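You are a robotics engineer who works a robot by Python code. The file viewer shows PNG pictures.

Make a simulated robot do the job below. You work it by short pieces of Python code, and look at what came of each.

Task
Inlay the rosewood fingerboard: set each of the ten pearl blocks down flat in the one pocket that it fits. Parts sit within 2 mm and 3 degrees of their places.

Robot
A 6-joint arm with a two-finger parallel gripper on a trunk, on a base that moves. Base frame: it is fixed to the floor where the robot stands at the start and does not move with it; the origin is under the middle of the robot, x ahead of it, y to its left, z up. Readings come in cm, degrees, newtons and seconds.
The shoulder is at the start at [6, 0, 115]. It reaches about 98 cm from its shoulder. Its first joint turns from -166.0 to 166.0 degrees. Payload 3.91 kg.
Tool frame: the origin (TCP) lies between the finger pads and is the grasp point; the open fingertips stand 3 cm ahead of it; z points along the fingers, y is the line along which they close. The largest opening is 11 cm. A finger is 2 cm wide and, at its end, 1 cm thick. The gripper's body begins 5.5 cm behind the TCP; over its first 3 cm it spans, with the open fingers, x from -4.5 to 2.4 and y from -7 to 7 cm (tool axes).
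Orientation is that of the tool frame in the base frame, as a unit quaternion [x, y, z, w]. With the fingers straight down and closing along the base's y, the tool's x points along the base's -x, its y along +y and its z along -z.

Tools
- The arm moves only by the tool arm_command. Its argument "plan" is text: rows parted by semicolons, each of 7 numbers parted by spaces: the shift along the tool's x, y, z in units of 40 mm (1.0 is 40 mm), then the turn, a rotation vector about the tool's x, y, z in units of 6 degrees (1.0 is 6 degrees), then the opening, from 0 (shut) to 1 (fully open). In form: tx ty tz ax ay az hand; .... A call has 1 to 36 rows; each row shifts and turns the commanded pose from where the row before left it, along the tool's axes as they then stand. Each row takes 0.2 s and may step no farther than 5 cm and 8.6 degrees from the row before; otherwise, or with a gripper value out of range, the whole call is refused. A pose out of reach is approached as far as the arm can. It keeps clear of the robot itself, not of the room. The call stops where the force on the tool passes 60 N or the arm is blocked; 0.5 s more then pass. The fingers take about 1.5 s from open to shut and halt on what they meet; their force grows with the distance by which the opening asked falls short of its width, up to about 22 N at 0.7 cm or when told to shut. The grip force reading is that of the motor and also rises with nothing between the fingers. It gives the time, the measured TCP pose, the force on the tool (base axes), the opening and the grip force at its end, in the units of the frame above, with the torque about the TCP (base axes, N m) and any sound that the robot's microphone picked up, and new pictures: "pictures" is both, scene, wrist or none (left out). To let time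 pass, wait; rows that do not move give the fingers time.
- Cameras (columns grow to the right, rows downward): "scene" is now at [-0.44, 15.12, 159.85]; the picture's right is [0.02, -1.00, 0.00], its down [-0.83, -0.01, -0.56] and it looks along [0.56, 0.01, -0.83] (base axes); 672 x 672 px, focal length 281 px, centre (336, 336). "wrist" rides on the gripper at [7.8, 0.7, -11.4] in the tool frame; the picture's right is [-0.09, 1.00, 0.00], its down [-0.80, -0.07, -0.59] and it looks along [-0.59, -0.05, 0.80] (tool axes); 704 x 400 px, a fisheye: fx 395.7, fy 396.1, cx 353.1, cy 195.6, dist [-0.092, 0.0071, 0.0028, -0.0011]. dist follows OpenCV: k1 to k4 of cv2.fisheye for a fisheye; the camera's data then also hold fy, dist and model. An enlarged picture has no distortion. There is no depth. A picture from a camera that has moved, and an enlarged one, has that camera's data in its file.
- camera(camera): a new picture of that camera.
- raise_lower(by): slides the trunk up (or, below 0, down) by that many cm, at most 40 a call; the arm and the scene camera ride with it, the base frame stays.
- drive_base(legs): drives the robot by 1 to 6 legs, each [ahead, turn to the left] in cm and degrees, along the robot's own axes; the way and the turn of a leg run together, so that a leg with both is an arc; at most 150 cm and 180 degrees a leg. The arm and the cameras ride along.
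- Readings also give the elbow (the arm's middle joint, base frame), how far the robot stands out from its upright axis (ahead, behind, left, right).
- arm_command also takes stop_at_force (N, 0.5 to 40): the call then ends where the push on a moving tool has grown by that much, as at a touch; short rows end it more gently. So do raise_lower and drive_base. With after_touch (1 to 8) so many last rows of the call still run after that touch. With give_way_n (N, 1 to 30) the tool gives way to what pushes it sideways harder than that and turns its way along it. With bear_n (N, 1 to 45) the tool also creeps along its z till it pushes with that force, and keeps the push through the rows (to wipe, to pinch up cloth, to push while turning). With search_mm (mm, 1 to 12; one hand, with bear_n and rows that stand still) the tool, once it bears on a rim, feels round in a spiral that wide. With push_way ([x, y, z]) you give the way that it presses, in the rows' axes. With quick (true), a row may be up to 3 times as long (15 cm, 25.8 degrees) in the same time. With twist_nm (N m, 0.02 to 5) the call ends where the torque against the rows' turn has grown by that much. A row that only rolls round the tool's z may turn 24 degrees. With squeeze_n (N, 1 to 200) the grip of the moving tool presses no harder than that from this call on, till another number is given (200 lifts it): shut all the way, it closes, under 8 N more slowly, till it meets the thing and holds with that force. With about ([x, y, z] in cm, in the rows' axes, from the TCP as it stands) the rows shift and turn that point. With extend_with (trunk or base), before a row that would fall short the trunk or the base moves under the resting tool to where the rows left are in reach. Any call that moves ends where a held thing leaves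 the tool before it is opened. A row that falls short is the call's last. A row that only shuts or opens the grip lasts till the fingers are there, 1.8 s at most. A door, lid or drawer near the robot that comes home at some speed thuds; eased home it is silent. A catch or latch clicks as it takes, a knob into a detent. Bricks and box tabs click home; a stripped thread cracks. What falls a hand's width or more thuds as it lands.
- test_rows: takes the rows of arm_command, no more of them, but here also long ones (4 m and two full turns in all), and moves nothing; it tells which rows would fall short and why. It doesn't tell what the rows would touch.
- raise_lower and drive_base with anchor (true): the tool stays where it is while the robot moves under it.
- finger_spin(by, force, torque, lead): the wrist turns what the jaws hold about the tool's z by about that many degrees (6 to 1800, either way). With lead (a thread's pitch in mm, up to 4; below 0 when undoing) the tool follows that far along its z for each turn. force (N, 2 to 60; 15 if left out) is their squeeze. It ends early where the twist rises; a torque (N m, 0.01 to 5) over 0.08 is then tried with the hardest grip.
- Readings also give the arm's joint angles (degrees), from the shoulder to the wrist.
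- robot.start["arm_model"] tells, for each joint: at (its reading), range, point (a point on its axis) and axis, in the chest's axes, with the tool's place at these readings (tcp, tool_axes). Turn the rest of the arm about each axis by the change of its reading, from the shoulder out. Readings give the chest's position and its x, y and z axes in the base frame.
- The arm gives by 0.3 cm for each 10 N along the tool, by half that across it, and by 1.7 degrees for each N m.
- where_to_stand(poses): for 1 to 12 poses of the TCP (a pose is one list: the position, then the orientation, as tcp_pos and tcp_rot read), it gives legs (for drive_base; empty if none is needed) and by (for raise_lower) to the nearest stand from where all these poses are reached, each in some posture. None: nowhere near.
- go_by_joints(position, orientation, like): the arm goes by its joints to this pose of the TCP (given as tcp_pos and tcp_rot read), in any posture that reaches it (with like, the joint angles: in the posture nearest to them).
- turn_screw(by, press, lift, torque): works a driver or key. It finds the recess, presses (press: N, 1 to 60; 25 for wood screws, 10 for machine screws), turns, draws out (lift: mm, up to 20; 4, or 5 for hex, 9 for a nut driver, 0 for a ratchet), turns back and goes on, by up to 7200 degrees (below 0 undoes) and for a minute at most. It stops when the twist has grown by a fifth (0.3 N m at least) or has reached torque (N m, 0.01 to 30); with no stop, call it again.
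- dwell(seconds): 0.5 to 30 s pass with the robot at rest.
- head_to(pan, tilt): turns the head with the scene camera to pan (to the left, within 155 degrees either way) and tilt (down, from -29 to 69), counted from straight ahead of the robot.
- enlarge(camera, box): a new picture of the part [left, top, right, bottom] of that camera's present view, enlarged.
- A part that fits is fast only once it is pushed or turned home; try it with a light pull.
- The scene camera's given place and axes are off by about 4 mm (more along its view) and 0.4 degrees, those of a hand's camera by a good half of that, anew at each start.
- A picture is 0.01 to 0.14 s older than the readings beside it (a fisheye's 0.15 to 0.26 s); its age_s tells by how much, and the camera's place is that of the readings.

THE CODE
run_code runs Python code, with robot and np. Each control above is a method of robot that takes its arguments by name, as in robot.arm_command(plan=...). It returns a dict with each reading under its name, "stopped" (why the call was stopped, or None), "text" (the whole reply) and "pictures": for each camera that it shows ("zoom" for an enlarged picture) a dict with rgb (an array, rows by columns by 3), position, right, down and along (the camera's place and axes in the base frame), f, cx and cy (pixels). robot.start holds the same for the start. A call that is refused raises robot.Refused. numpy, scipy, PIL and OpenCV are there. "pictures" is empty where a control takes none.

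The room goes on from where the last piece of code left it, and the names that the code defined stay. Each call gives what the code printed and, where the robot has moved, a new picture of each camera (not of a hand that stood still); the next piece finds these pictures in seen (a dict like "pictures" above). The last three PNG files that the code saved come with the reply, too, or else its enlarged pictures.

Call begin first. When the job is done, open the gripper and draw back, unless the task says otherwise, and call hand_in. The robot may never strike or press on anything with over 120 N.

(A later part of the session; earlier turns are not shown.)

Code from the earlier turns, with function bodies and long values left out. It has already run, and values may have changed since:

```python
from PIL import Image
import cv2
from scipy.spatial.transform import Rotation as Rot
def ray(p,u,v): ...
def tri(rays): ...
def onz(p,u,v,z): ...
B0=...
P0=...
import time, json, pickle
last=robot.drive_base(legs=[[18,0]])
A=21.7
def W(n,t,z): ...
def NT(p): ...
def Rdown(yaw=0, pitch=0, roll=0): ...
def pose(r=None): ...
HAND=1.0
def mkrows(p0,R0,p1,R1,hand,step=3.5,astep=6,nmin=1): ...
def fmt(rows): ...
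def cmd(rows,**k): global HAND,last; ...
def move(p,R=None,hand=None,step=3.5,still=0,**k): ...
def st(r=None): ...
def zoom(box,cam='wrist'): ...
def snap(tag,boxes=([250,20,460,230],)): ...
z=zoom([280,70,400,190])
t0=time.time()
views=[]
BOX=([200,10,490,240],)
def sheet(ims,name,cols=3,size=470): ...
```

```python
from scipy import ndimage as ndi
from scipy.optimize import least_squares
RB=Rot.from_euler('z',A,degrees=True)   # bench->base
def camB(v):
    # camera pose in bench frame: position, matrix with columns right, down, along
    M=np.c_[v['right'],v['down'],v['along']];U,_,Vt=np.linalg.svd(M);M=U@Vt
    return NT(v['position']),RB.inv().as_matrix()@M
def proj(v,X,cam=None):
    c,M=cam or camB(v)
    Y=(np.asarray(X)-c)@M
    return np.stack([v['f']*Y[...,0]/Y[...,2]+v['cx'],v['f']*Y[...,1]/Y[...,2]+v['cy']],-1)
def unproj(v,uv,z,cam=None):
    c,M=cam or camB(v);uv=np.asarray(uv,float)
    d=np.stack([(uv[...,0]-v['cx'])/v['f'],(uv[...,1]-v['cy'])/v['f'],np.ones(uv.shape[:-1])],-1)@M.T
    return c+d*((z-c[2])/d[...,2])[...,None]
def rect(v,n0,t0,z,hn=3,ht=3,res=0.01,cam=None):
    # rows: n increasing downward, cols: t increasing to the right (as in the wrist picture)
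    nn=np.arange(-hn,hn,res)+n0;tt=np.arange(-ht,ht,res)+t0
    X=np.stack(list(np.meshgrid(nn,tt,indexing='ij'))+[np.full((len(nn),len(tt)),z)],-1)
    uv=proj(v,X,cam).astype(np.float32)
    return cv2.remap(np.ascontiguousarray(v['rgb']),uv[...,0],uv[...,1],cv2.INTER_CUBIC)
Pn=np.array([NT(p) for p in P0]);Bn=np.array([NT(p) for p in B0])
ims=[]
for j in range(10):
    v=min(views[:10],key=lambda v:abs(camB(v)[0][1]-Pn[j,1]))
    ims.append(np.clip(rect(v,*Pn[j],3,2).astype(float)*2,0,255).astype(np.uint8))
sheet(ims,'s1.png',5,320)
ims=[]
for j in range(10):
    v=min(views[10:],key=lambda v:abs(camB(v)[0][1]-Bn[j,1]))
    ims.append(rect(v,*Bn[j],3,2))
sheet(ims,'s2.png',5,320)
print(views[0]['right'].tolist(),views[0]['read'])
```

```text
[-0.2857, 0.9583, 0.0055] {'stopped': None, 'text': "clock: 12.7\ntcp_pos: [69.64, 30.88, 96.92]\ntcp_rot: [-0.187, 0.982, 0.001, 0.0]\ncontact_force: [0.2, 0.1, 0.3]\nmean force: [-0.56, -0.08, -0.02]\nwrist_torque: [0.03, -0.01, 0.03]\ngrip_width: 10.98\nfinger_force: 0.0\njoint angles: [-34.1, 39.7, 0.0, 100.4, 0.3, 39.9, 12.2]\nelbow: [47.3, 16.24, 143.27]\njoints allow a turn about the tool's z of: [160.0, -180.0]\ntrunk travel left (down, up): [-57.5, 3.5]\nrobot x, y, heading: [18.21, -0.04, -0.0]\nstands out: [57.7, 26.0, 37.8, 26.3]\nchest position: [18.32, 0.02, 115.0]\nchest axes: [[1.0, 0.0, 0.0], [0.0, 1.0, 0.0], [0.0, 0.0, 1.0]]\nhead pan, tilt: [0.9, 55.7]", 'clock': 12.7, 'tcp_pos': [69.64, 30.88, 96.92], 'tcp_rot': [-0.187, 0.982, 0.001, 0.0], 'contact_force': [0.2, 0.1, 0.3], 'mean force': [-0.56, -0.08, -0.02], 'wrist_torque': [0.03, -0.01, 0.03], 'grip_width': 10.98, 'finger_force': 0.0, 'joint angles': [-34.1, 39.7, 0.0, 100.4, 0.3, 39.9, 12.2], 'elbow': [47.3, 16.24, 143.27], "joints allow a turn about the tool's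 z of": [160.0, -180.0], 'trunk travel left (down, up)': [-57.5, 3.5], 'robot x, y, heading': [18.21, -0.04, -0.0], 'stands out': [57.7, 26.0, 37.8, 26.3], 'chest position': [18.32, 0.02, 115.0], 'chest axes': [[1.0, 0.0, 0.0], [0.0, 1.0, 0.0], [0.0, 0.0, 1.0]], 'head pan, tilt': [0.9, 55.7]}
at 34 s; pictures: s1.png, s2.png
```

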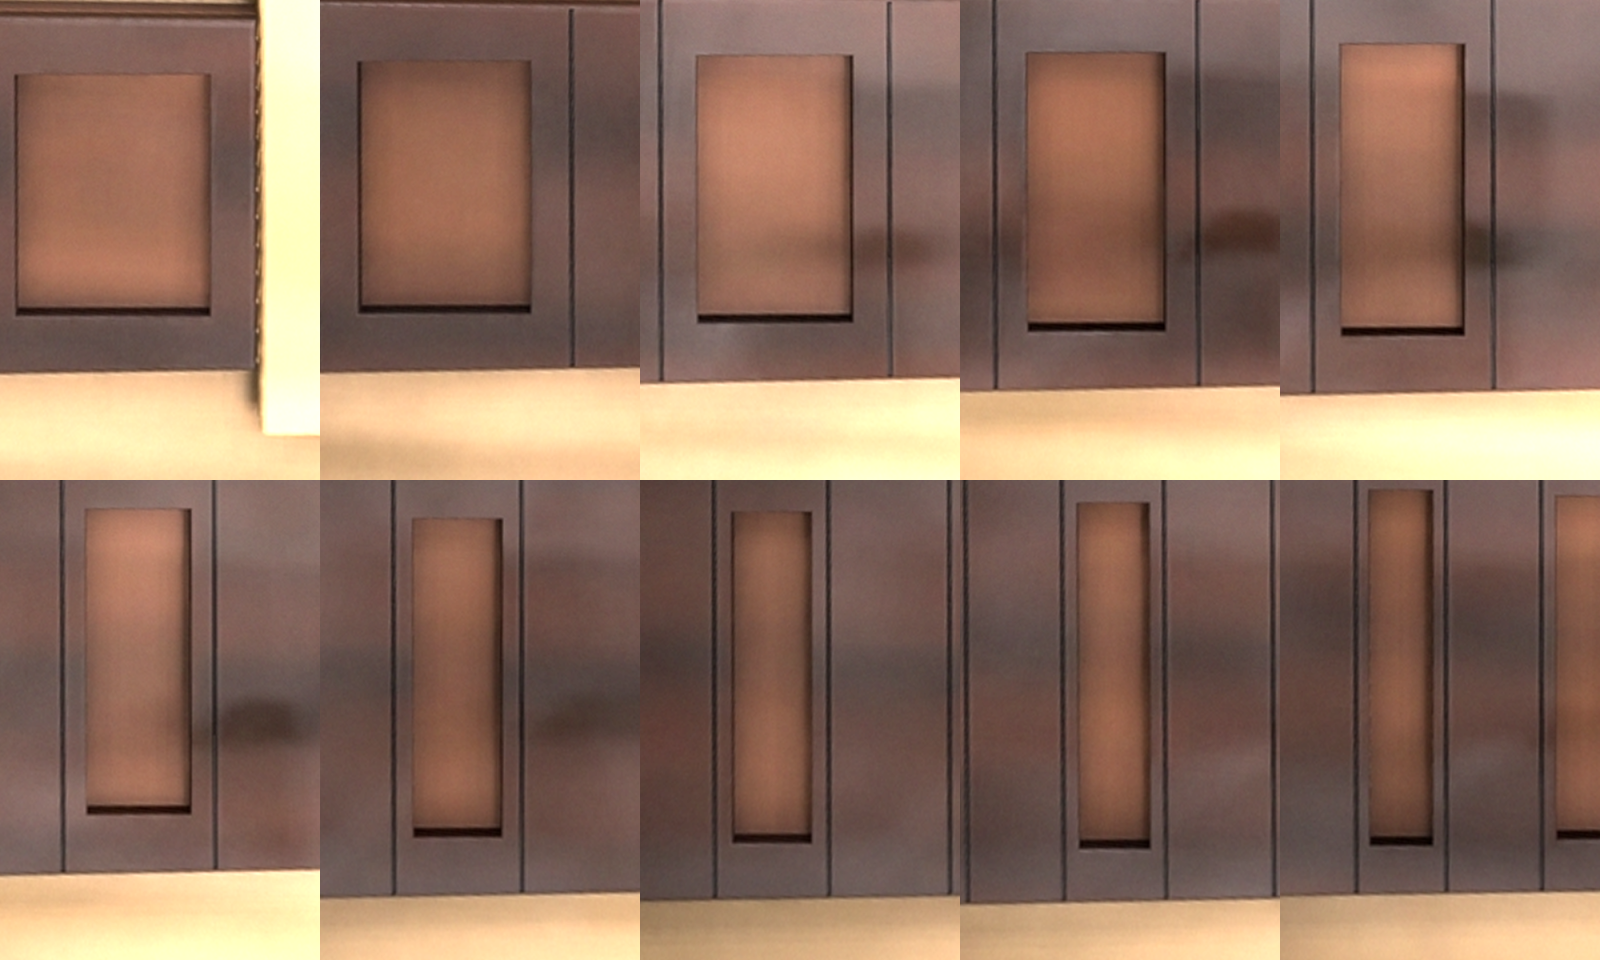

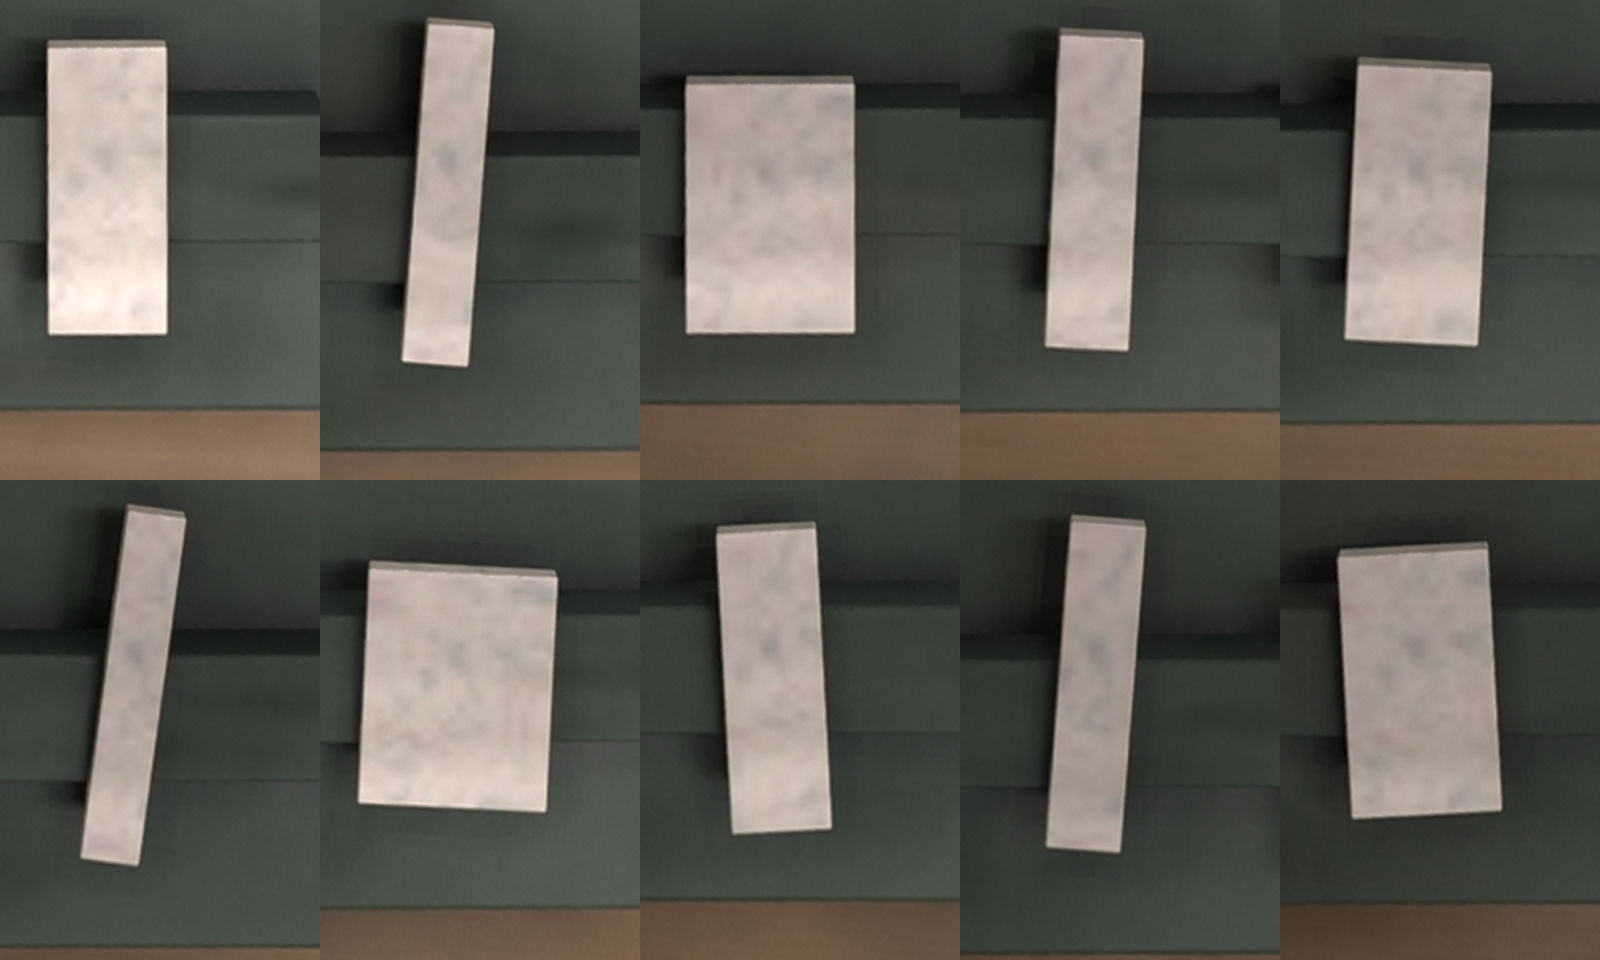

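```python
# dead-reckoned commanded pose
CP,CR=W(64.5,0,96.5),Rdown()
LOG=[]
def go(ntz=None,R=None,hand=None,step=3.5,still=3,nmin=1,**k):
    global CP,CR
    p=CP if ntz is None else W(*ntz)
    R=CR if R is None else R
    hand=HAND if hand is None else hand
    rows=mkrows(CP,CR,p,R,hand,step,nmin=nmin)+[[0]*6+[hand]]*still
    r=cmd(rows,**k);CP,CR=p,R
    pm,Rm=pose()
    LOG.append(np.r_[NT(pm-CP),(CR.inv()*Rm).as_rotvec(degrees=True)])
    return r
def snap(tag,boxes=([200,10,490,240],)):
    out=[]
    for b in boxes:
        z=zoom(b); z['tag']=tag; z['read']={k:v for k,v in last.items() if k not in('pictures',)};z['cmd']=(CP.copy(),CR)
        views.append(z);out.append(z)
    return out
CAMT=np.array([7.8,0.7,-11.4])
def lookpose(target,R,dist,ang=24):
    # TCP so that target lies at dist from camera, ang degrees off tool z
    d=np.array([-np.sin(np.radians(ang)),-0.04,np.cos(np.radians(ang))])
    return NT(W(*target)-R.apply(CAMT+d*dist))
go((66,0,100))
plan=[]
for tg in [(77.2,-1,90.1),(77.2,-18,90.1),(77.2,-35,90.1)]:
    seq=[(-90,0,0,19),(-45,0,0,22),(0,-12,0,19),(0,15,0,21),(0,0,12,21),(45,0,0,25),(90,0,0,19)]
    if tg[1]==-18: seq=seq[::-1]
    for y,p,r,d in seq: plan.append((tg,Rdown(y,p,r),d))
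for i,(tg,R,d) in enumerate(plan):
    q=lookpose(tg,R,d)
    low=min(NT(W(*q)+R.apply([sx,sy,3]))[2] for sx in(-1,1) for sy in (-6.5,6.5))
    assert low>92,(i,low)
    go(q,R);snap('c%d'%i);print(i,q,round(low,1),LOG[-1])
sheet([v['rgb'] for v in views[20:]],'s1.png',7,230)
```

```text
0 [77.26  -1.072 96.057] 93.1 [ 0.068 -0.232 -0.027  0.19  -0.129  0.257]
1 [76.515 -0.061 98.798] 95.8 [-0.003 -0.209 -0.078  0.155 -0.383  0.241]
2 [76.032 -0.94  95.942] 92.8 [-0.112 -0.277 -0.092  0.231 -0.114  0.118]
3 [78.499 -0.86  97.811] 94.7 [-0.029 -0.253 -0.051 -0.069 -0.036  0.068]
4 [76.459  0.755 97.685] 93.4 [-0.064 -0.106 -0.095 -0.115  0.165 -0.101]
5 [ 75.313  -2.463 101.539] 98.5 [-0.02  -0.141 -0.129  0.159 -0.033  0.114]
6 [77.14  -0.928 96.057] 93.1 [ 0.004 -0.109 -0.097 -0.254  0.034  0.257]
7 [ 77.14  -17.928  96.057] 93.1 [-0.174 -0.27  -0.007 -0.254  0.034  0.257]
8 [ 75.313 -19.463 101.539] 98.5 [-0.278 -0.098  0.081  0.35   0.093  0.114]
9 [ 76.459 -16.245  97.685] 93.4 [-0.092 -0.025 -0.135  0.107 -0.362  0.067]
10 [ 78.499 -17.86   97.811] 94.7 [-0.053 -0.162 -0.151  0.042 -0.015  0.083]
11 [ 76.032 -17.94   95.942] 92.8 [-0.132 -0.339 -0.062  0.029 -0.268  0.139]
12 [ 76.515 -17.061  98.798] 95.8 [-0.062 -0.287 -0.028  0.066 -0.248  0.129]
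13 [ 77.26  -18.072  96.057] 93.1 [-0.095 -0.194  0.073 -0.003 -0.413  0.192]
14 [ 77.26  -35.072  96.057] 93.1 [-0.047 -0.164  0.013 -0.034 -0.254  0.097]
15 [ 76.515 -34.061  98.798] 95.8 [-0.067 -0.096  0.152 -0.069 -0.337  0.241]
16 [ 76.032 -34.94   95.942] 92.8 [-0.035 -0.135 -0.042 -0.136  0.044  0.27 ]
17 [ 78.499 -34.86   97.811] 94.7 [-0.17  -0.196 -0.081  0.118  0.121  0.206]
18 [ 76.459 -33.245  97.685] 93.4 [-0.101 -0.058 -0.065  0.09  -0.226  0.279]
19 [ 75.313 -36.463 101.539] 98.5 [-0.073 -0.27   0.001  0.189 -0.287  0.21 ]
20 [ 77.14  -34.928  96.057] 93.1 [-0.122 -0.123 -0.007 -0.061  0.318  0.257]
at 80 s; pictures: scene, wrist, s1.png
```

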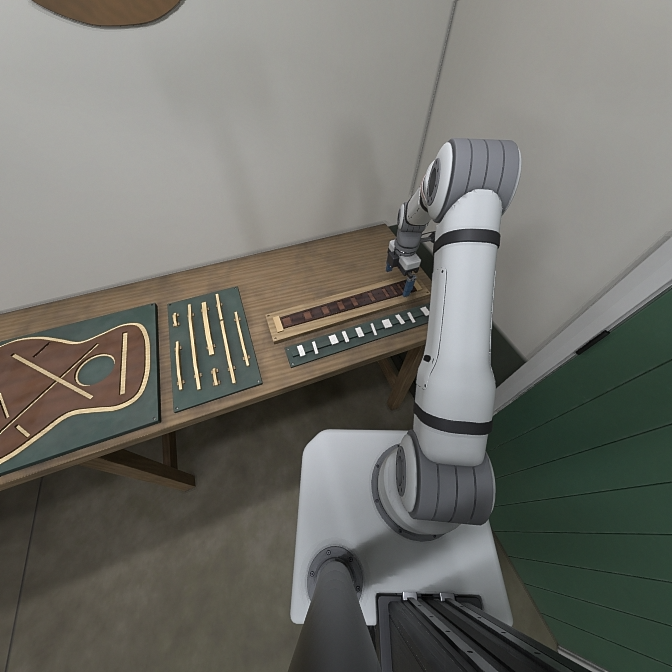

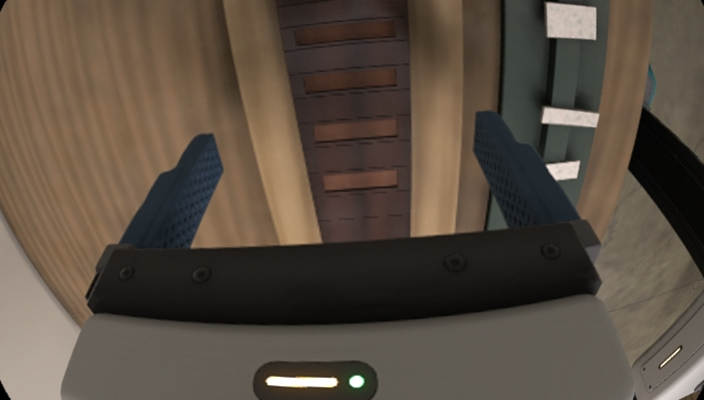

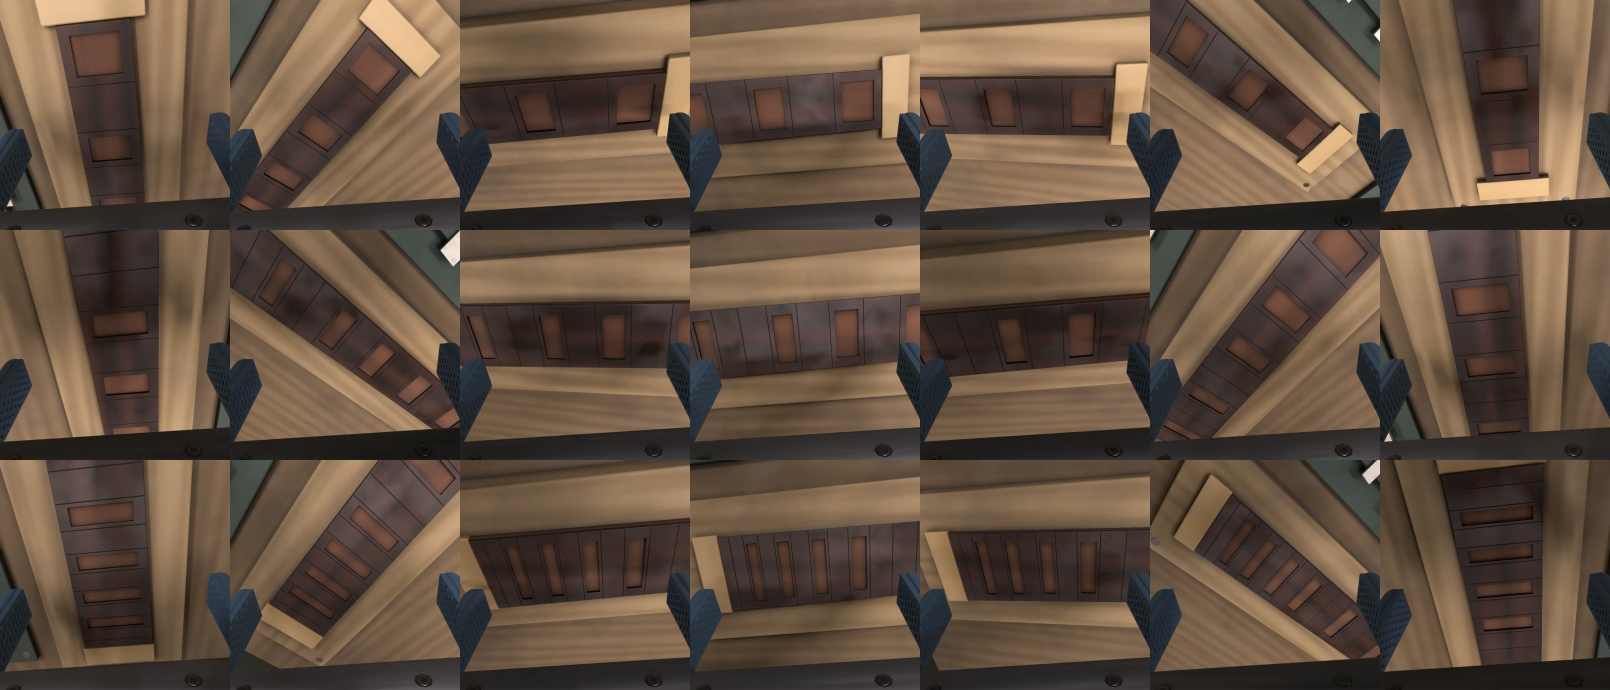

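```python
import pickle
try:
    import matplotlib; matplotlib.use('Agg'); import matplotlib.pyplot as plt; HAVE=True
except Exception as e: HAVE=False;print(e)
v=views[3]
im=rect(v,77.2,-15.086,90.1,3,2.5,res=0.005).astype(float)
np.set_printoptions(precision=2)
col=im[:,460:540].mean(1);row=im[500:700].mean(0)
def pl(arrs,name):
    Hh=300;S=np.full((Hh*len(arrs),1200,3),255,np.uint8)
    for k,a in enumerate(arrs):
        for c,cl in enumerate([(255,0,0),(0,160,0),(0,0,255)]):
            pts=np.c_[np.arange(len(a))*1200/len(a),(k+1)*Hh-a[:,c]*2].astype(np.int32)
            cv2.polylines(S,[pts],False,cl,1)
    Image.fromarray(S).save(name)
pl([col,row,rect(views[9],77.2,-36.9,90.1,3,2.5,res=0.005).astype(float)[500:700].mean(0)],'s1.png')
# mosaic
strips=[]
for t in np.arange(-43,7,1.0):
    v=min(views[:10],key=lambda v:abs(camB(v)[0][1]-0.7-(t+.5)))
    strips.append(rect(v,77.2,t+.5,90.1,4,0.5,res=1/32))
M=np.concatenate(strips,1);Image.fromarray(np.clip(M*1.6,0,255).astype(np.uint8)).save('s2.png');print(M.shape)
```

```text
No module named 'matplotlib'
(256, 1600, 3)
at 80 s; pictures: s1.png, s2.png
```

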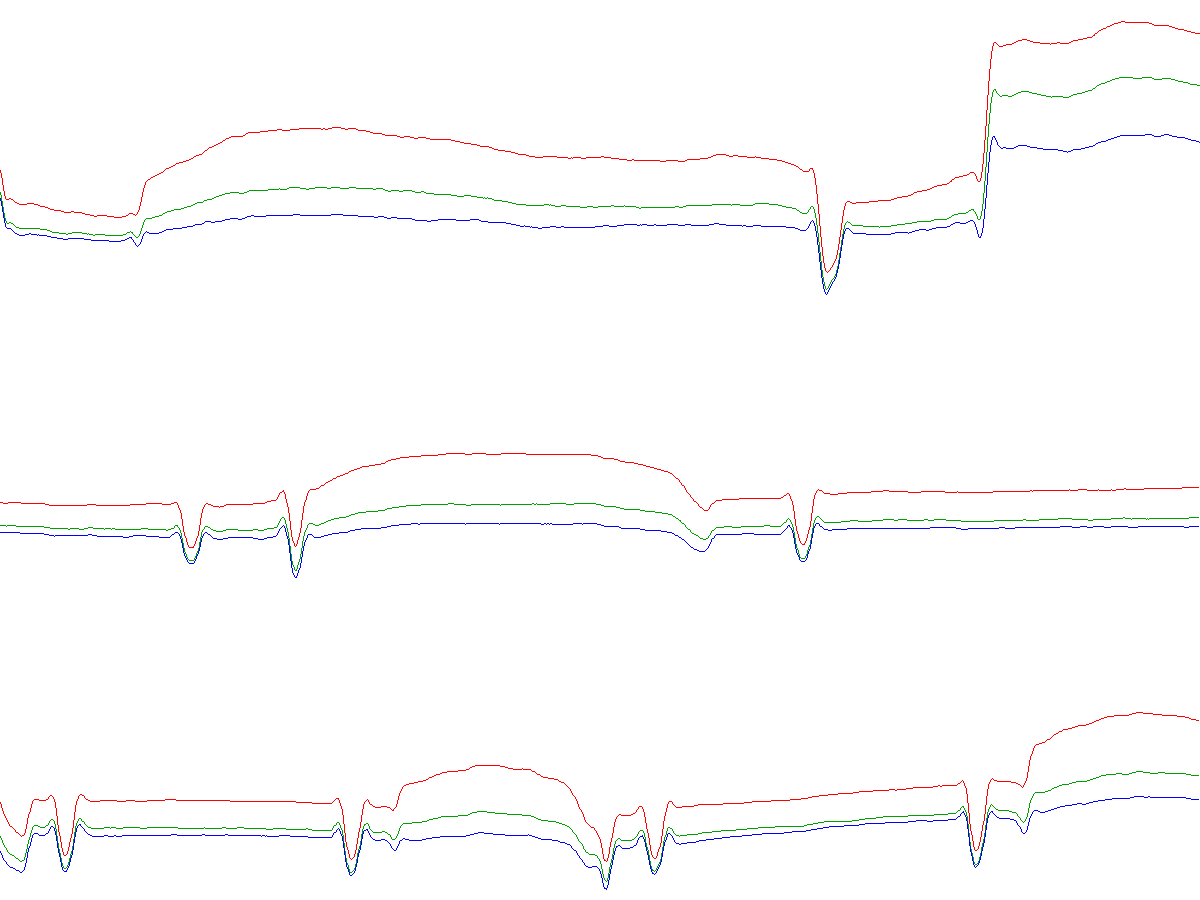

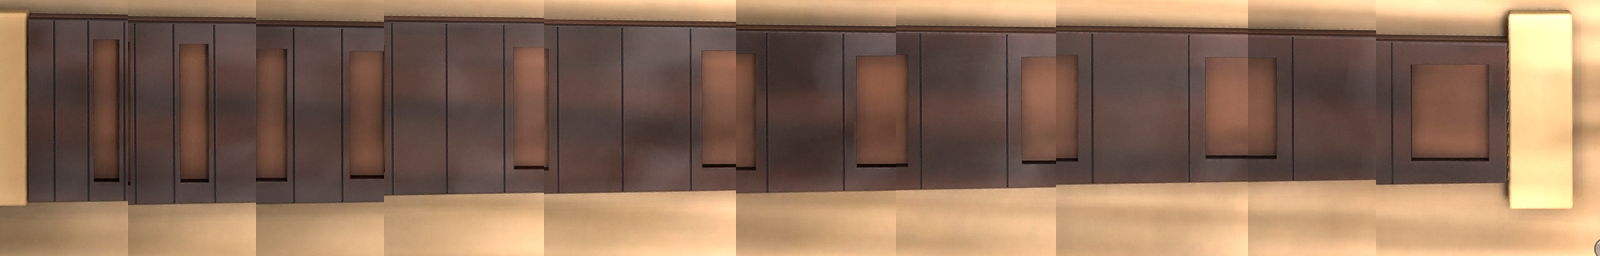

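```python
np.set_printoptions(precision=3)
PL=np.array([241,252,266,279,291,304,317,330,344,355])/80.;PW=np.array([195,172,156,137,124,105,89,79,72,64])/80.
pv=[v for v in views if v['tag'][0] in 'pc']
def fingermask(v):
    im=v['rgb'].astype(float)
    m=(im[...,2]>im[...,0]*1.25+3)
    m=ndi.binary_opening(m,iterations=2)
    return ndi.binary_dilation(m,iterations=8)
obs=[]
for i,v in enumerate(pv):
    v['fm']=fingermask(v)
    im=ndi.gaussian_filter(v['rgb'].astype(float),(1.2,1.2,0))
    rb=im[...,0]/(im[...,2]+1);rg=im[...,0]/(im[...,1]+1)
    m=(rb>1.62)&(rg>1.42)
    m=ndi.binary_opening(m,iterations=2)
    lab,nl=ndi.label(m)
    for l in range(1,nl+1):
        yy,xx=np.nonzero(lab==l)
        if len(yy)<500 or xx.min()<4 or yy.min()<4 or xx.max()>699 or yy.max()>600 or v['fm'][yy,xx].any(): continue
        X=unproj(v,np.c_[xx,yy],90.0)
        c=(X.max(0)+X.min(0))/2;sz=X.max(0)-X.min(0)
        j=np.argmin(np.linalg.norm(Pn[:,:2]-c[:2],axis=1))
        if np.linalg.norm(Pn[j,:2]-c[:2])<1.2 and abs(sz[0]-PL[j])<0.5 and abs(sz[1]-PW[j])<0.45:
            obs.append((i,j,proj(v,c)))
print(len(obs),np.bincount([o[0] for o in obs]))
# tool pose in bench frame from reading; nominal camera-in-tool
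def toolB(v):
    p,R=pose(v['read']);return NT(p),(RB.inv()*R)
cts=[];Rs=[]
for v in views:
    p,R=toolB(v);c,M=camB(v);cts.append(R.inv().apply(c-p));Rs.append((R.inv()*Rot.from_matrix(M)).as_quat())
CT0=np.mean(cts,0);RC0=Rot.from_quat(Rs).mean();print(CT0,np.std(cts,0),RC0.as_matrix())
def camfrom(p,R,he):
    return p+R.apply(CT0+he[:3]),(R*RC0*Rot.from_rotvec(he[3:],degrees=True)).as_matrix()
def res(x):
    he=x[:6];z=x[6];P=x[7:27].reshape(10,2);d=x[27:].reshape(-1,6)
    cams=[]
    for v,dd in zip(pv,d):
        p,R=toolB(v);cams.append(camfrom(p+dd[:3],R*Rot.from_rotvec(dd[3:],degrees=True),he))
    r=[(proj(pv[i],np.r_[P[j],z],cams[i])-uv)/1.5 for i,j,uv in obs]
    return np.r_[np.ravel(r),(d/[.07,.07,.07,.17,.17,.12]).ravel(),he/[.25,.25,.25,.3,.3,.3]]
x0=np.r_[np.zeros(6),90.1,Pn[:,:2].ravel(),np.zeros(6*len(pv))]
s=least_squares(res,x0,loss='soft_l1');x=s.x
print(x[:7]);print(x[7:27].reshape(10,2));print(np.std(s.fun[:2*len(obs)])*1.5,x[27:].reshape(-1,6).std(0))
xc=x
```

```text
60 [1 2 1 1 2 1 1 3 3 2 2 2 2 2 1 2 1 1 2 2 1 2 2 1 2 3 3 3 3 3 3]
[  7.731   0.672 -11.483] [0.078 0.102 0.082] [[-0.088 -0.801 -0.592]
 [ 0.996 -0.071 -0.052]
 [ 0.    -0.594  0.804]]
[ 0.005  0.277  0.219 -0.223  0.291  0.064 90.33 ]
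[[ 76.383   2.733]
 [ 76.442  -3.914]
 [ 76.286  -9.859]
 [ 76.514 -15.114]
 [ 76.549 -19.824]
 [ 77.233 -26.774]
 [ 76.582 -31.122]
 [ 77.325 -33.824]
 [ 76.564 -36.703]
 [ 76.55  -39.044]]
0.8360107017165344 [0.055 0.049 0.022 0.032 0.03  0.015]
at 80 s; pictures: none, as the robot has not moved
```

```python
for v in views[20:]:
    cp,cr=v['cmd'];c,M=camB(v);R=RB.inv()*cr
    cn,Mn=camfrom(NT(cp),R,np.zeros(6))
    print(v['tag'],c-cn,Rot.from_matrix(M@Mn.T).as_rotvec(degrees=True))
print(np.bincount([o[1] for o in obs]))
```

```text
c0 [ 0.187 -0.217 -0.071] [-0.145  0.149 -0.08 ]
c1 [0.044 0.058 0.039] [-0.309 -0.01  -0.191]
c2 [-0.048 -0.179 -0.097] [-0.195 -0.089 -0.193]
c3 [-0.121 -0.121 -0.084] [-0.009 -0.17   0.006]
c4 [-0.015 -0.169 -0.058] [0.065 0.06  0.094]
c5 [-0.106 -0.155 -0.072] [ 0.041 -0.184 -0.207]
c6 [ 0.154 -0.07   0.009] [-0.125  0.27  -0.264]
c7 [-0.088 -0.42  -0.111] [-0.075  0.184 -0.349]
c8 [-0.158 -0.054 -0.022] [-0.383 -0.2   -0.246]
c9 [-0.141 -0.091 -0.098] [-0.154 -0.42   0.07 ]
c10 [-0.082 -0.303 -0.134] [-0.142  0.022 -0.209]
c11 [-0.179 -0.143 -0.077] [-0.015 -0.203 -0.086]
c12 [-0.108  0.016 -0.091] [-0.259 -0.08  -0.141]
c13 [-0.081 -0.115  0.009] [-0.356  0.022 -0.237]
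c14 [-0.068  0.014  0.009] [-0.144  0.094 -0.199]
c15 [ 0.002  0.011 -0.021] [-0.142 -0.295 -0.291]
c16 [ 0.014 -0.128  0.093] [ 0.095  0.014 -0.252]
c17 [-0.113 -0.07   0.026] [-0.205  0.112 -0.188]
c18 [-0.106 -0.068 -0.188] [-0.105 -0.233 -0.219]
c19 [-0.206 -0.212 -0.032] [-0.002 -0.418 -0.301]
c20 [-0.061 -0.092 -0.141] [-0.192 -0.106 -0.262]
[ 9  6  1  8  7  0 10  0  9 10]
at 80 s; pictures: none, as the robot has not moved
```

```python
FK=np.array([1,3,5,7,9,12,15,17,19,21]);NF=22
S_=62.8;tn=4.497
fr0=tn-S_*(1-2**(-np.arange(1,NF+1)/12));fa=np.r_[tn,fr0]
pc0=(fa[FK]+fa[FK-1])/2
print(pc0)
# board params: n0(at t=-18), psi(deg), z, depth, hw0, taper, fret dz, | frets(22) | pocket t(10), L(10), W(10)
bp=np.r_[76.5,-0.2,90.33,0.2,2.55,-0.0165,0.0,fr0,pc0,PL*0.987,PW*0.987]
def bparts(bp): return bp[7:29],bp[29:39],bp[39:49],bp[49:59]
def b2w(bp,U):
    # U: (u across, s along, dz) -> bench
    U=np.asarray(U,float);c,s=np.cos(np.radians(bp[1])),np.sin(np.radians(bp[1]))
    u=U[...,0];w=U[...,1]+18
    return np.stack([bp[0]+c*u-s*w,-18+s*u+c*w,bp[2]+U[...,2]],-1)
def bsegs(bp):
    fr,pt,L,Wd=bparts(bp);S=[];info=[]
    for k in range(NF):
        h=(bp[4]+bp[5]*(fr[k]+18))*0.9
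        S.append([[-h,fr[k],bp[6]],[h,fr[k],bp[6]]]);info.append(('fret',k,(0,1)))
    for j in range(10):
        l,w=L[j]/2,Wd[j]/2
        for o,a,b in [((1,0),(l,-w),(l,w)),((-1,0),(-l,-w),(-l,w)),((0,1),(-l,w),(l,w)),((0,-1),(-l,-w),(l,-w))]:
            S.append([[a[0],a[1]+pt[j],0],[b[0],b[1]+pt[j],0]]);info.append(('rim',j,o))
            S.append([[a[0],a[1]+pt[j],-bp[3]],[b[0],b[1]+pt[j],-bp[3]]]);info.append(('floor',j,o))
    for sg in (1,-1):
        for a in np.arange(-41,3,4.):
            S.append([[sg*(bp[4]+bp[5]*(q+18)),q,0] for q in (a,a+4)]);info.append(('edge',0,(sg,0)))
    return b2w(bp,np.array(S)),info
def prep(v):
    if 'f32' not in v:
        v['f32']=v['rgb'].astype(np.float32)
        if 'fm' not in v: v['fm']=fingermask(v)
        # gripper body: below a line in normalised coordinates
        yy,xx=np.mgrid[:v['rgb'].shape[0],:v['rgb'].shape[1]]
        xn=(xx-v['cx'])/v['f'];yn=(yy-v['cy'])/v['f']
        v['bad']=v['fm']|(yn>0.105-0.065*xn)
def profile(v,a,b,nrm,rng,ds=0.25):
    m=max(3,int(np.linalg.norm(b-a)))
    s=np.arange(-rng,rng+1e-6,ds)
    P=(a+(b-a)*np.linspace(0,1,m)[:,None])[:,None,:]+s[None,:,None]*nrm
    H,Wd=v['bad'].shape
    if P.min()<2 or P[...,0].max()>Wd-3 or P[...,1].max()>H-3: return None,None
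    if v['bad'][P[...,1].astype(int),P[...,0].astype(int)].any(): return None,None
    P=P.astype(np.float32)
    return s,cv2.remap(v['f32'],P[...,0],P[...,1],cv2.INTER_CUBIC).mean(0)
def peak(s,g,lim):
    ok=np.abs(s)<=lim;gg=np.where(ok,g,-1e9);i=np.argmax(gg)
    if i==0 or i==len(s)-1 or not(ok[i-1] and ok[i+1]): return None,0
    den=g[i-1]-2*g[i]+g[i+1]
    return s[i]+(0.5*(g[i-1]-g[i+1])/den*(s[1]-s[0]) if den<0 else 0),g[i]
def detect_board(v,cam,bp,lim,skip=(),occ=None):
    prep(v);S,info=bsegs(bp);out=[];c=cam[0]
    front=((S-c)@cam[1][:,2]).min(1)>5
    UV=proj(v,S,cam)
    for k,(ty,j,o) in enumerate(info):
        if not front[k] or (ty in('rim','floor') and j in skip): continue
        a,b=UV[k]
        if max(a[0],b[0])<0 or min(a[0],b[0])>704 or max(a[1],b[1])<0 or min(a[1],b[1])>704: continue
        mid=S[k].mean(0);o3=np.array([o[0],o[1],0.]);pxcm=v['f']/np.linalg.norm(mid-c)
        d=(b-a)/np.linalg.norm(b-a);nrm=np.array([-d[1],d[0]])
        if (proj(v,mid+0.01*o3,cam)-proj(v,mid,cam))@nrm<0: nrm=-nrm
        wall=(proj(v,mid,cam)-proj(v,mid-[0,0,0.2],cam))@nrm  # >0: inner wall is seen
        if ty=='rim':
            if wall>2.5: kind='rimw'
            elif wall<-2: kind='rimo'
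            else: continue
        elif ty=='floor':
            if wall<3.5: continue
            kind='floor'
        elif ty=='edge':
            if wall<2: continue
            kind='edge'
        else: kind='fret'
        Ln=np.linalg.norm(S[k][1]-S[k][0]);e=0.15/Ln if ty!='edge' else 0
        npc=max(1,int(round(Ln/1.2)));fs=np.linspace(e,1-e,npc+1)
        for f0,f1 in zip(fs[:-1],fs[1:]):
            pa,pb=proj(v,S[k][0]+np.outer([f0,f1],S[k][1]-S[k][0]),cam)
            s,p=profile(v,pa,pb,nrm,lim+5)
            if s is None: continue
            lum=p.mean(1)
            if kind=='fret':
                sg=max(1.0,0.025*pxcm);g=ndi.gaussian_filter1d(lum,sg*4,order=2)*16*sg*sg;thr=1.0
            elif kind in('rimw','edge'): g=ndi.gaussian_filter1d(lum,2.5,order=1)*4;thr=2.0 if kind=='rimw' else 6
            elif kind=='floor': g=-ndi.gaussian_filter1d(lum,2.5,order=1)*4;thr=3
            else: g=-ndi.gaussian_filter1d(p[:,0],2.5,order=1)*4;thr=1.5
            off,stn=peak(s,g,lim)
            if off is None or stn<thr: continue
            out.append((k,kind,(pa+pb)/2+off*nrm,nrm,off))
    return out
def lineres(v,cam,S,ks,pts,nrms):
    UV=proj(v,S[ks],cam);d=UV[:,1]-UV[:,0];d/=np.linalg.norm(d,axis=1)[:,None]
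    n=np.c_[-d[:,1],d[:,0]];n*=np.sign((n*nrms).sum(1))[:,None]
    return ((pts-UV[:,0])*n).sum(1)
def pack(D): return np.array([d[0] for d in D]),np.array([d[2] for d in D]),np.array([d[3] for d in D]),np.array([d[1] for d in D])
def overlay(v,cam,S,D=(),gain=1.5):
    im=np.clip(v['rgb']*float(gain),0,255).astype(np.uint8).copy()
    for a,b in proj(v,S,cam):
        if np.abs(a).max()<3000 and np.abs(b).max()<3000: cv2.line(im,tuple((a*16).astype(int).tolist()),tuple((b*16).astype(int).tolist()),(0,255,0),1,cv2.LINE_AA,4)
    for d in D: cv2.circle(im,tuple((d[2]*16).astype(int).tolist()),32,(255,255,0),1,cv2.LINE_AA,4)
    return im
HE=xc[:6].copy();DP=xc[27:].reshape(-1,6).copy()
def camv(v,dd,he):
    p,R=toolB(v);return camfrom(p+dd[:3],R*Rot.from_rotvec(dd[3:],degrees=True),he)
ims=[]
for i in (1,6,8,10,18,30):
    cam=camv(pv[i],DP[i],HE);D=detect_board(pv[i],cam,bp,7)
    S,info=bsegs(bp);ims.append(overlay(pv[i],cam,S[[k for k,q in enumerate(info) if q[0]!='floor']],D))
sheet(ims,'s1.png',3,560)
```

```text
[  2.735  -3.925  -9.857 -15.143 -19.852 -25.969 -31.114 -34.08  -36.723 -39.077]
at 80 s; pictures: s1.png
```

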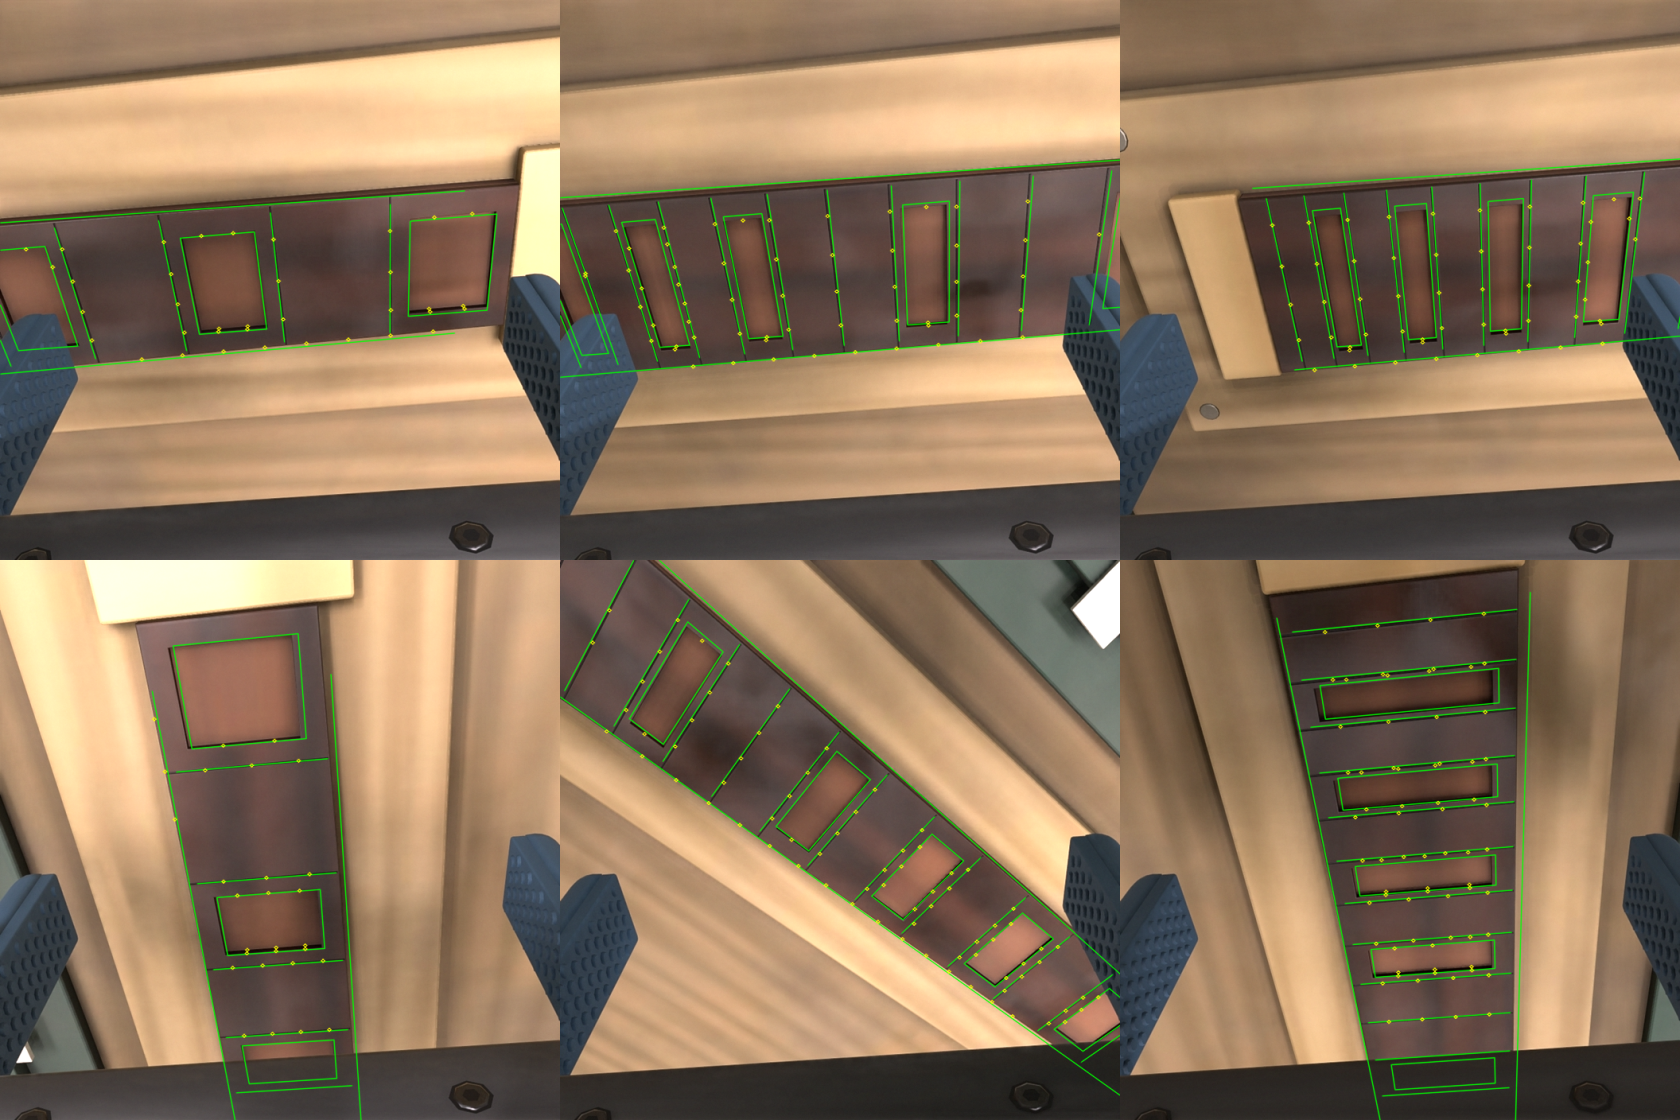

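```python
from scipy.sparse import lil_matrix
bp[1]=0.23;bp[0]=76.52;bp[4]=2.48;bp[5]=-0.0145
KINDS=['fret','rimw','rimo','floor','edge']
bp0=bp.copy()
def runBA(lim,fs=0.5):
    global bp,HE,DP
    Ds=[pack(detect_board(v,camv(v,dd,HE),bp,lim)) for v,dd in zip(pv,DP)]
    nb=len(bp)
    wts=[np.where(D[3]=='rimo',0.5,1.0) for D in Ds]
    sig=np.r_[1,1,1,.1,.3,.01,.02,np.full(22,.1),np.full(30,.1)]
    def res(x,parts=False):
        b=x[:nb];he=x[nb:nb+6];d=x[nb+6:].reshape(-1,6);S,_=bsegs(b)
        r=[lineres(v,camv(v,dd,he),S,*D[:3])*w for v,dd,D,w in zip(pv,d,Ds,wts)]
        if parts: return r
        r=np.concatenate(r)/0.3;k=fs/0.3
        r=np.sign(r)*k*np.sqrt(np.log1p((r/k)**2))
        return np.r_[r,(d/[.07,.07,.07,.17,.17,.12]).ravel(),he/[.25,.25,.25,.3,.3,.3],(b-bp0)/sig]
    x=np.r_[bp,HE,DP.ravel()]
    nv=len(pv);idx=np.r_[0,np.cumsum([len(D[0]) for D in Ds])];NR=idx[-1]
    for it in range(8):
        r0=res(x);J=np.zeros((len(r0),len(x)))
        for i in range(nb+6):
            xx=x.copy();xx[i]+=1e-5;J[:,i]=(res(xx)-r0)/1e-5
        for c in range(6):
            xx=x.copy();xx[nb+6+c::6]+=1e-5;dr=(res(xx)-r0)/1e-5
            for i in range(nv):
                J[idx[i]:idx[i+1],nb+6+6*i+c]=dr[idx[i]:idx[i+1]];J[NR+6*i+c,nb+6+6*i+c]=dr[NR+6*i+c]
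        dx=np.linalg.solve(J.T@J,-J.T@r0)
        a=1.0
        while a>0.01 and (res(x+a*dx)**2).sum()>(r0**2).sum(): a/=2
        x=x+a*dx
    bp=x[:nb];HE=x[nb:nb+6];DP=x[nb+6:].reshape(-1,6)
    r=np.concatenate(res(x,True));kd=np.concatenate([D[3] for D in Ds])
    print('lim',lim,{k:(int((kd==k).sum()),round(float(np.median(r[kd==k])),2),round(float(1.48*np.median(np.abs(r[kd==k]))),2)) for k in KINDS})
    return np.sqrt(np.diag(np.linalg.inv(J.T@J)))
t0=time.time()
for lim,fs in [(7,2),(5,1),(3,.5),(2,.4)]: sd=runBA(lim,fs)
print(time.time()-t0)
print(bp[:7],sd[:7]);print('HE',HE,sd[59:65]);
for a in bparts(bp): print(a)
print(DP.std(0))
```

```text
lim 7 {'fret': (806, 0.0, 0.11), 'rimw': (183, 0.02, 0.13), 'rimo': (202, -0.1, 0.26), 'floor': (94, 0.0, 0.1), 'edge': (227, 0.0, 0.06)}
lim 5 {'fret': (832, -0.0, 0.07), 'rimw': (183, -0.0, 0.09), 'rimo': (201, 0.02, 0.12), 'floor': (92, 0.0, 0.07), 'edge': (229, 0.0, 0.07)}
lim 3 {'fret': (827, -0.0, 0.07), 'rimw': (179, -0.0, 0.09), 'rimo': (222, 0.02, 0.11), 'floor': (93, 0.0, 0.07), 'edge': (229, -0.0, 0.07)}
lim 2 {'fret': (828, -0.0, 0.07), 'rimw': (180, -0.0, 0.09), 'rimo': (223, 0.02, 0.11), 'floor': (93, 0.0, 0.07), 'edge': (231, -0.0, 0.06)}
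18.14384412765503
[76.527  0.221 90.391  0.196  2.477 -0.015  0.006] [0.023 0.059 0.126 0.002 0.003 0.    0.002]
HE [ 0.062  0.414  0.079 -0.257 -0.04  -0.045] [0.024 0.023 0.127 0.047 0.05  0.056]
[  0.987  -2.338  -5.477  -8.441 -11.242 -13.88  -16.372 -18.726 -20.948 -23.047 -25.027 -26.898 -28.662 -30.324 -31.895 -33.379 -34.78  -36.102 -37.351
 -38.53  -39.643 -40.694]
[  2.751  -3.905  -9.841 -15.128 -19.835 -25.96  -31.114 -34.082 -36.647 -39.018]
[2.941 3.098 3.254 3.418 3.578 3.734 3.892 4.052 4.211 4.369]
[2.371 2.117 1.893 1.684 1.509 1.274 1.077 0.963 1.018 0.905]
[0.055 0.06  0.069 0.087 0.069 0.062]
at 80 s; pictures: none, as the robot has not moved
```

```python
fr=bp[7:29];bp[29+8]=(fr[17]+fr[18])/2;bp[29+9]=(fr[19]+fr[20])/2;bp[49+8]=0.86;bp[49+9]=0.77;bp0=bp.copy()
for lim,fs in [(2,.4),(1.5,.3)]: sd=runBA(lim,fs)
print(bp[:7]);print('HE',HE)
for a in bparts(bp): print(a)
fr=bp[7:29];print([(fr[k-1]+fr[k-2])/2 for k in FK[1:]])
for v,dd in zip(pv,DP):
    if 'cmd' in v:
        p,R=toolB(v);p=p+dd[:3];R=R*Rot.from_rotvec(dd[3:],degrees=True)
        cp,cr=v['cmd'];print(v['tag'],p-NT(cp),(R*(RB.inv()*cr).inv()).as_rotvec(degrees=True))
```

```text
lim 2 {'fret': (828, -0.0, 0.07), 'rimw': (184, -0.0, 0.09), 'rimo': (221, 0.02, 0.13), 'floor': (93, 0.0, 0.06), 'edge': (231, -0.0, 0.06)}
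lim 1.5 {'fret': (831, -0.0, 0.07), 'rimw': (184, -0.0, 0.09), 'rimo': (222, 0.02, 0.13), 'floor': (93, 0.0, 0.06), 'edge': (231, -0.0, 0.06)}
[76.529  0.217 90.394  0.196  2.478 -0.015  0.007]
HE [ 0.063  0.42   0.077 -0.263 -0.038 -0.043]
[  0.995  -2.33   -5.469  -8.434 -11.235 -13.873 -16.365 -18.719 -20.941 -23.04  -25.02  -26.89  -28.654 -30.317 -31.888 -33.371 -34.772 -36.094 -37.343
 -38.521 -39.634 -40.685]
[  2.759  -3.897  -9.833 -15.12  -19.828 -25.953 -31.106 -34.074 -36.716 -39.076]
[2.941 3.098 3.254 3.419 3.579 3.735 3.893 4.053 4.212 4.37 ]
[2.371 2.117 1.893 1.685 1.509 1.275 1.077 0.963 0.865 0.773]
[np.float64(-3.8997582545810783), np.float64(-9.83423849069511), np.float64(-15.118963391623954), np.float64(-19.82979472110384), np.float64(-25.955202511408928), np.float64(-31.10226179970963), np.float64(-34.07121244536532), np.float64(-36.718378224400325), np.float64(-39.07794511904645)]
c0 [-0.012 -0.283 -0.012] [-0.142  0.203 -0.264]
c1 [-0.017 -0.2   -0.104] [-0.354 -0.188 -0.105]
c2 [-0.112 -0.213 -0.149] [-0.26  -0.157 -0.174]
c3 [-0.029 -0.194 -0.047] [ 0.097 -0.043 -0.125]
c4 [-0.082 -0.148 -0.087] [0.01  0.071 0.151]
c5 [-0.056 -0.14  -0.001] [-0.252 -0.123 -0.026]
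c6 [ 0.004 -0.156 -0.115] [-0.083  0.288 -0.322]
c7 [-0.174 -0.308 -0.071] [-0.152  0.275 -0.377]
c8 [-0.196 -0.178  0.072] [-0.383 -0.227 -0.225]
c9 [-0.043 -0.026 -0.091] [-0.192 -0.361 -0.04 ]
c10 [-0.053 -0.229 -0.115] [-0.098 -0.004 -0.12 ]
c11 [-0.131 -0.249 -0.084] [-0.062 -0.229 -0.182]
c12 [-0.049 -0.196 -0.047] [-0.282 -0.178 -0.136]
c13 [-0.09 -0.24  0.02] [-0.357 -0.131 -0.225]
c14 [-0.129 -0.168  0.033] [-0.123 -0.078 -0.055]
c15 [ 0.015 -0.135  0.034] [-0.266 -0.42  -0.199]
c16 [-0.102 -0.193  0.06 ] [ 0.013  0.06  -0.271]
c17 [-0.17  -0.152  0.099] [-0.22   0.126 -0.206]
c18 [-0.083 -0.064 -0.07 ] [-0.196 -0.35  -0.23 ]
c19 [-0.1   -0.211  0.087] [ 0.053 -0.275 -0.171]
c20 [-0.122 -0.143 -0.026] [-0.275  0.018 -0.332]
at 80 s; pictures: none, as the robot has not moved
```

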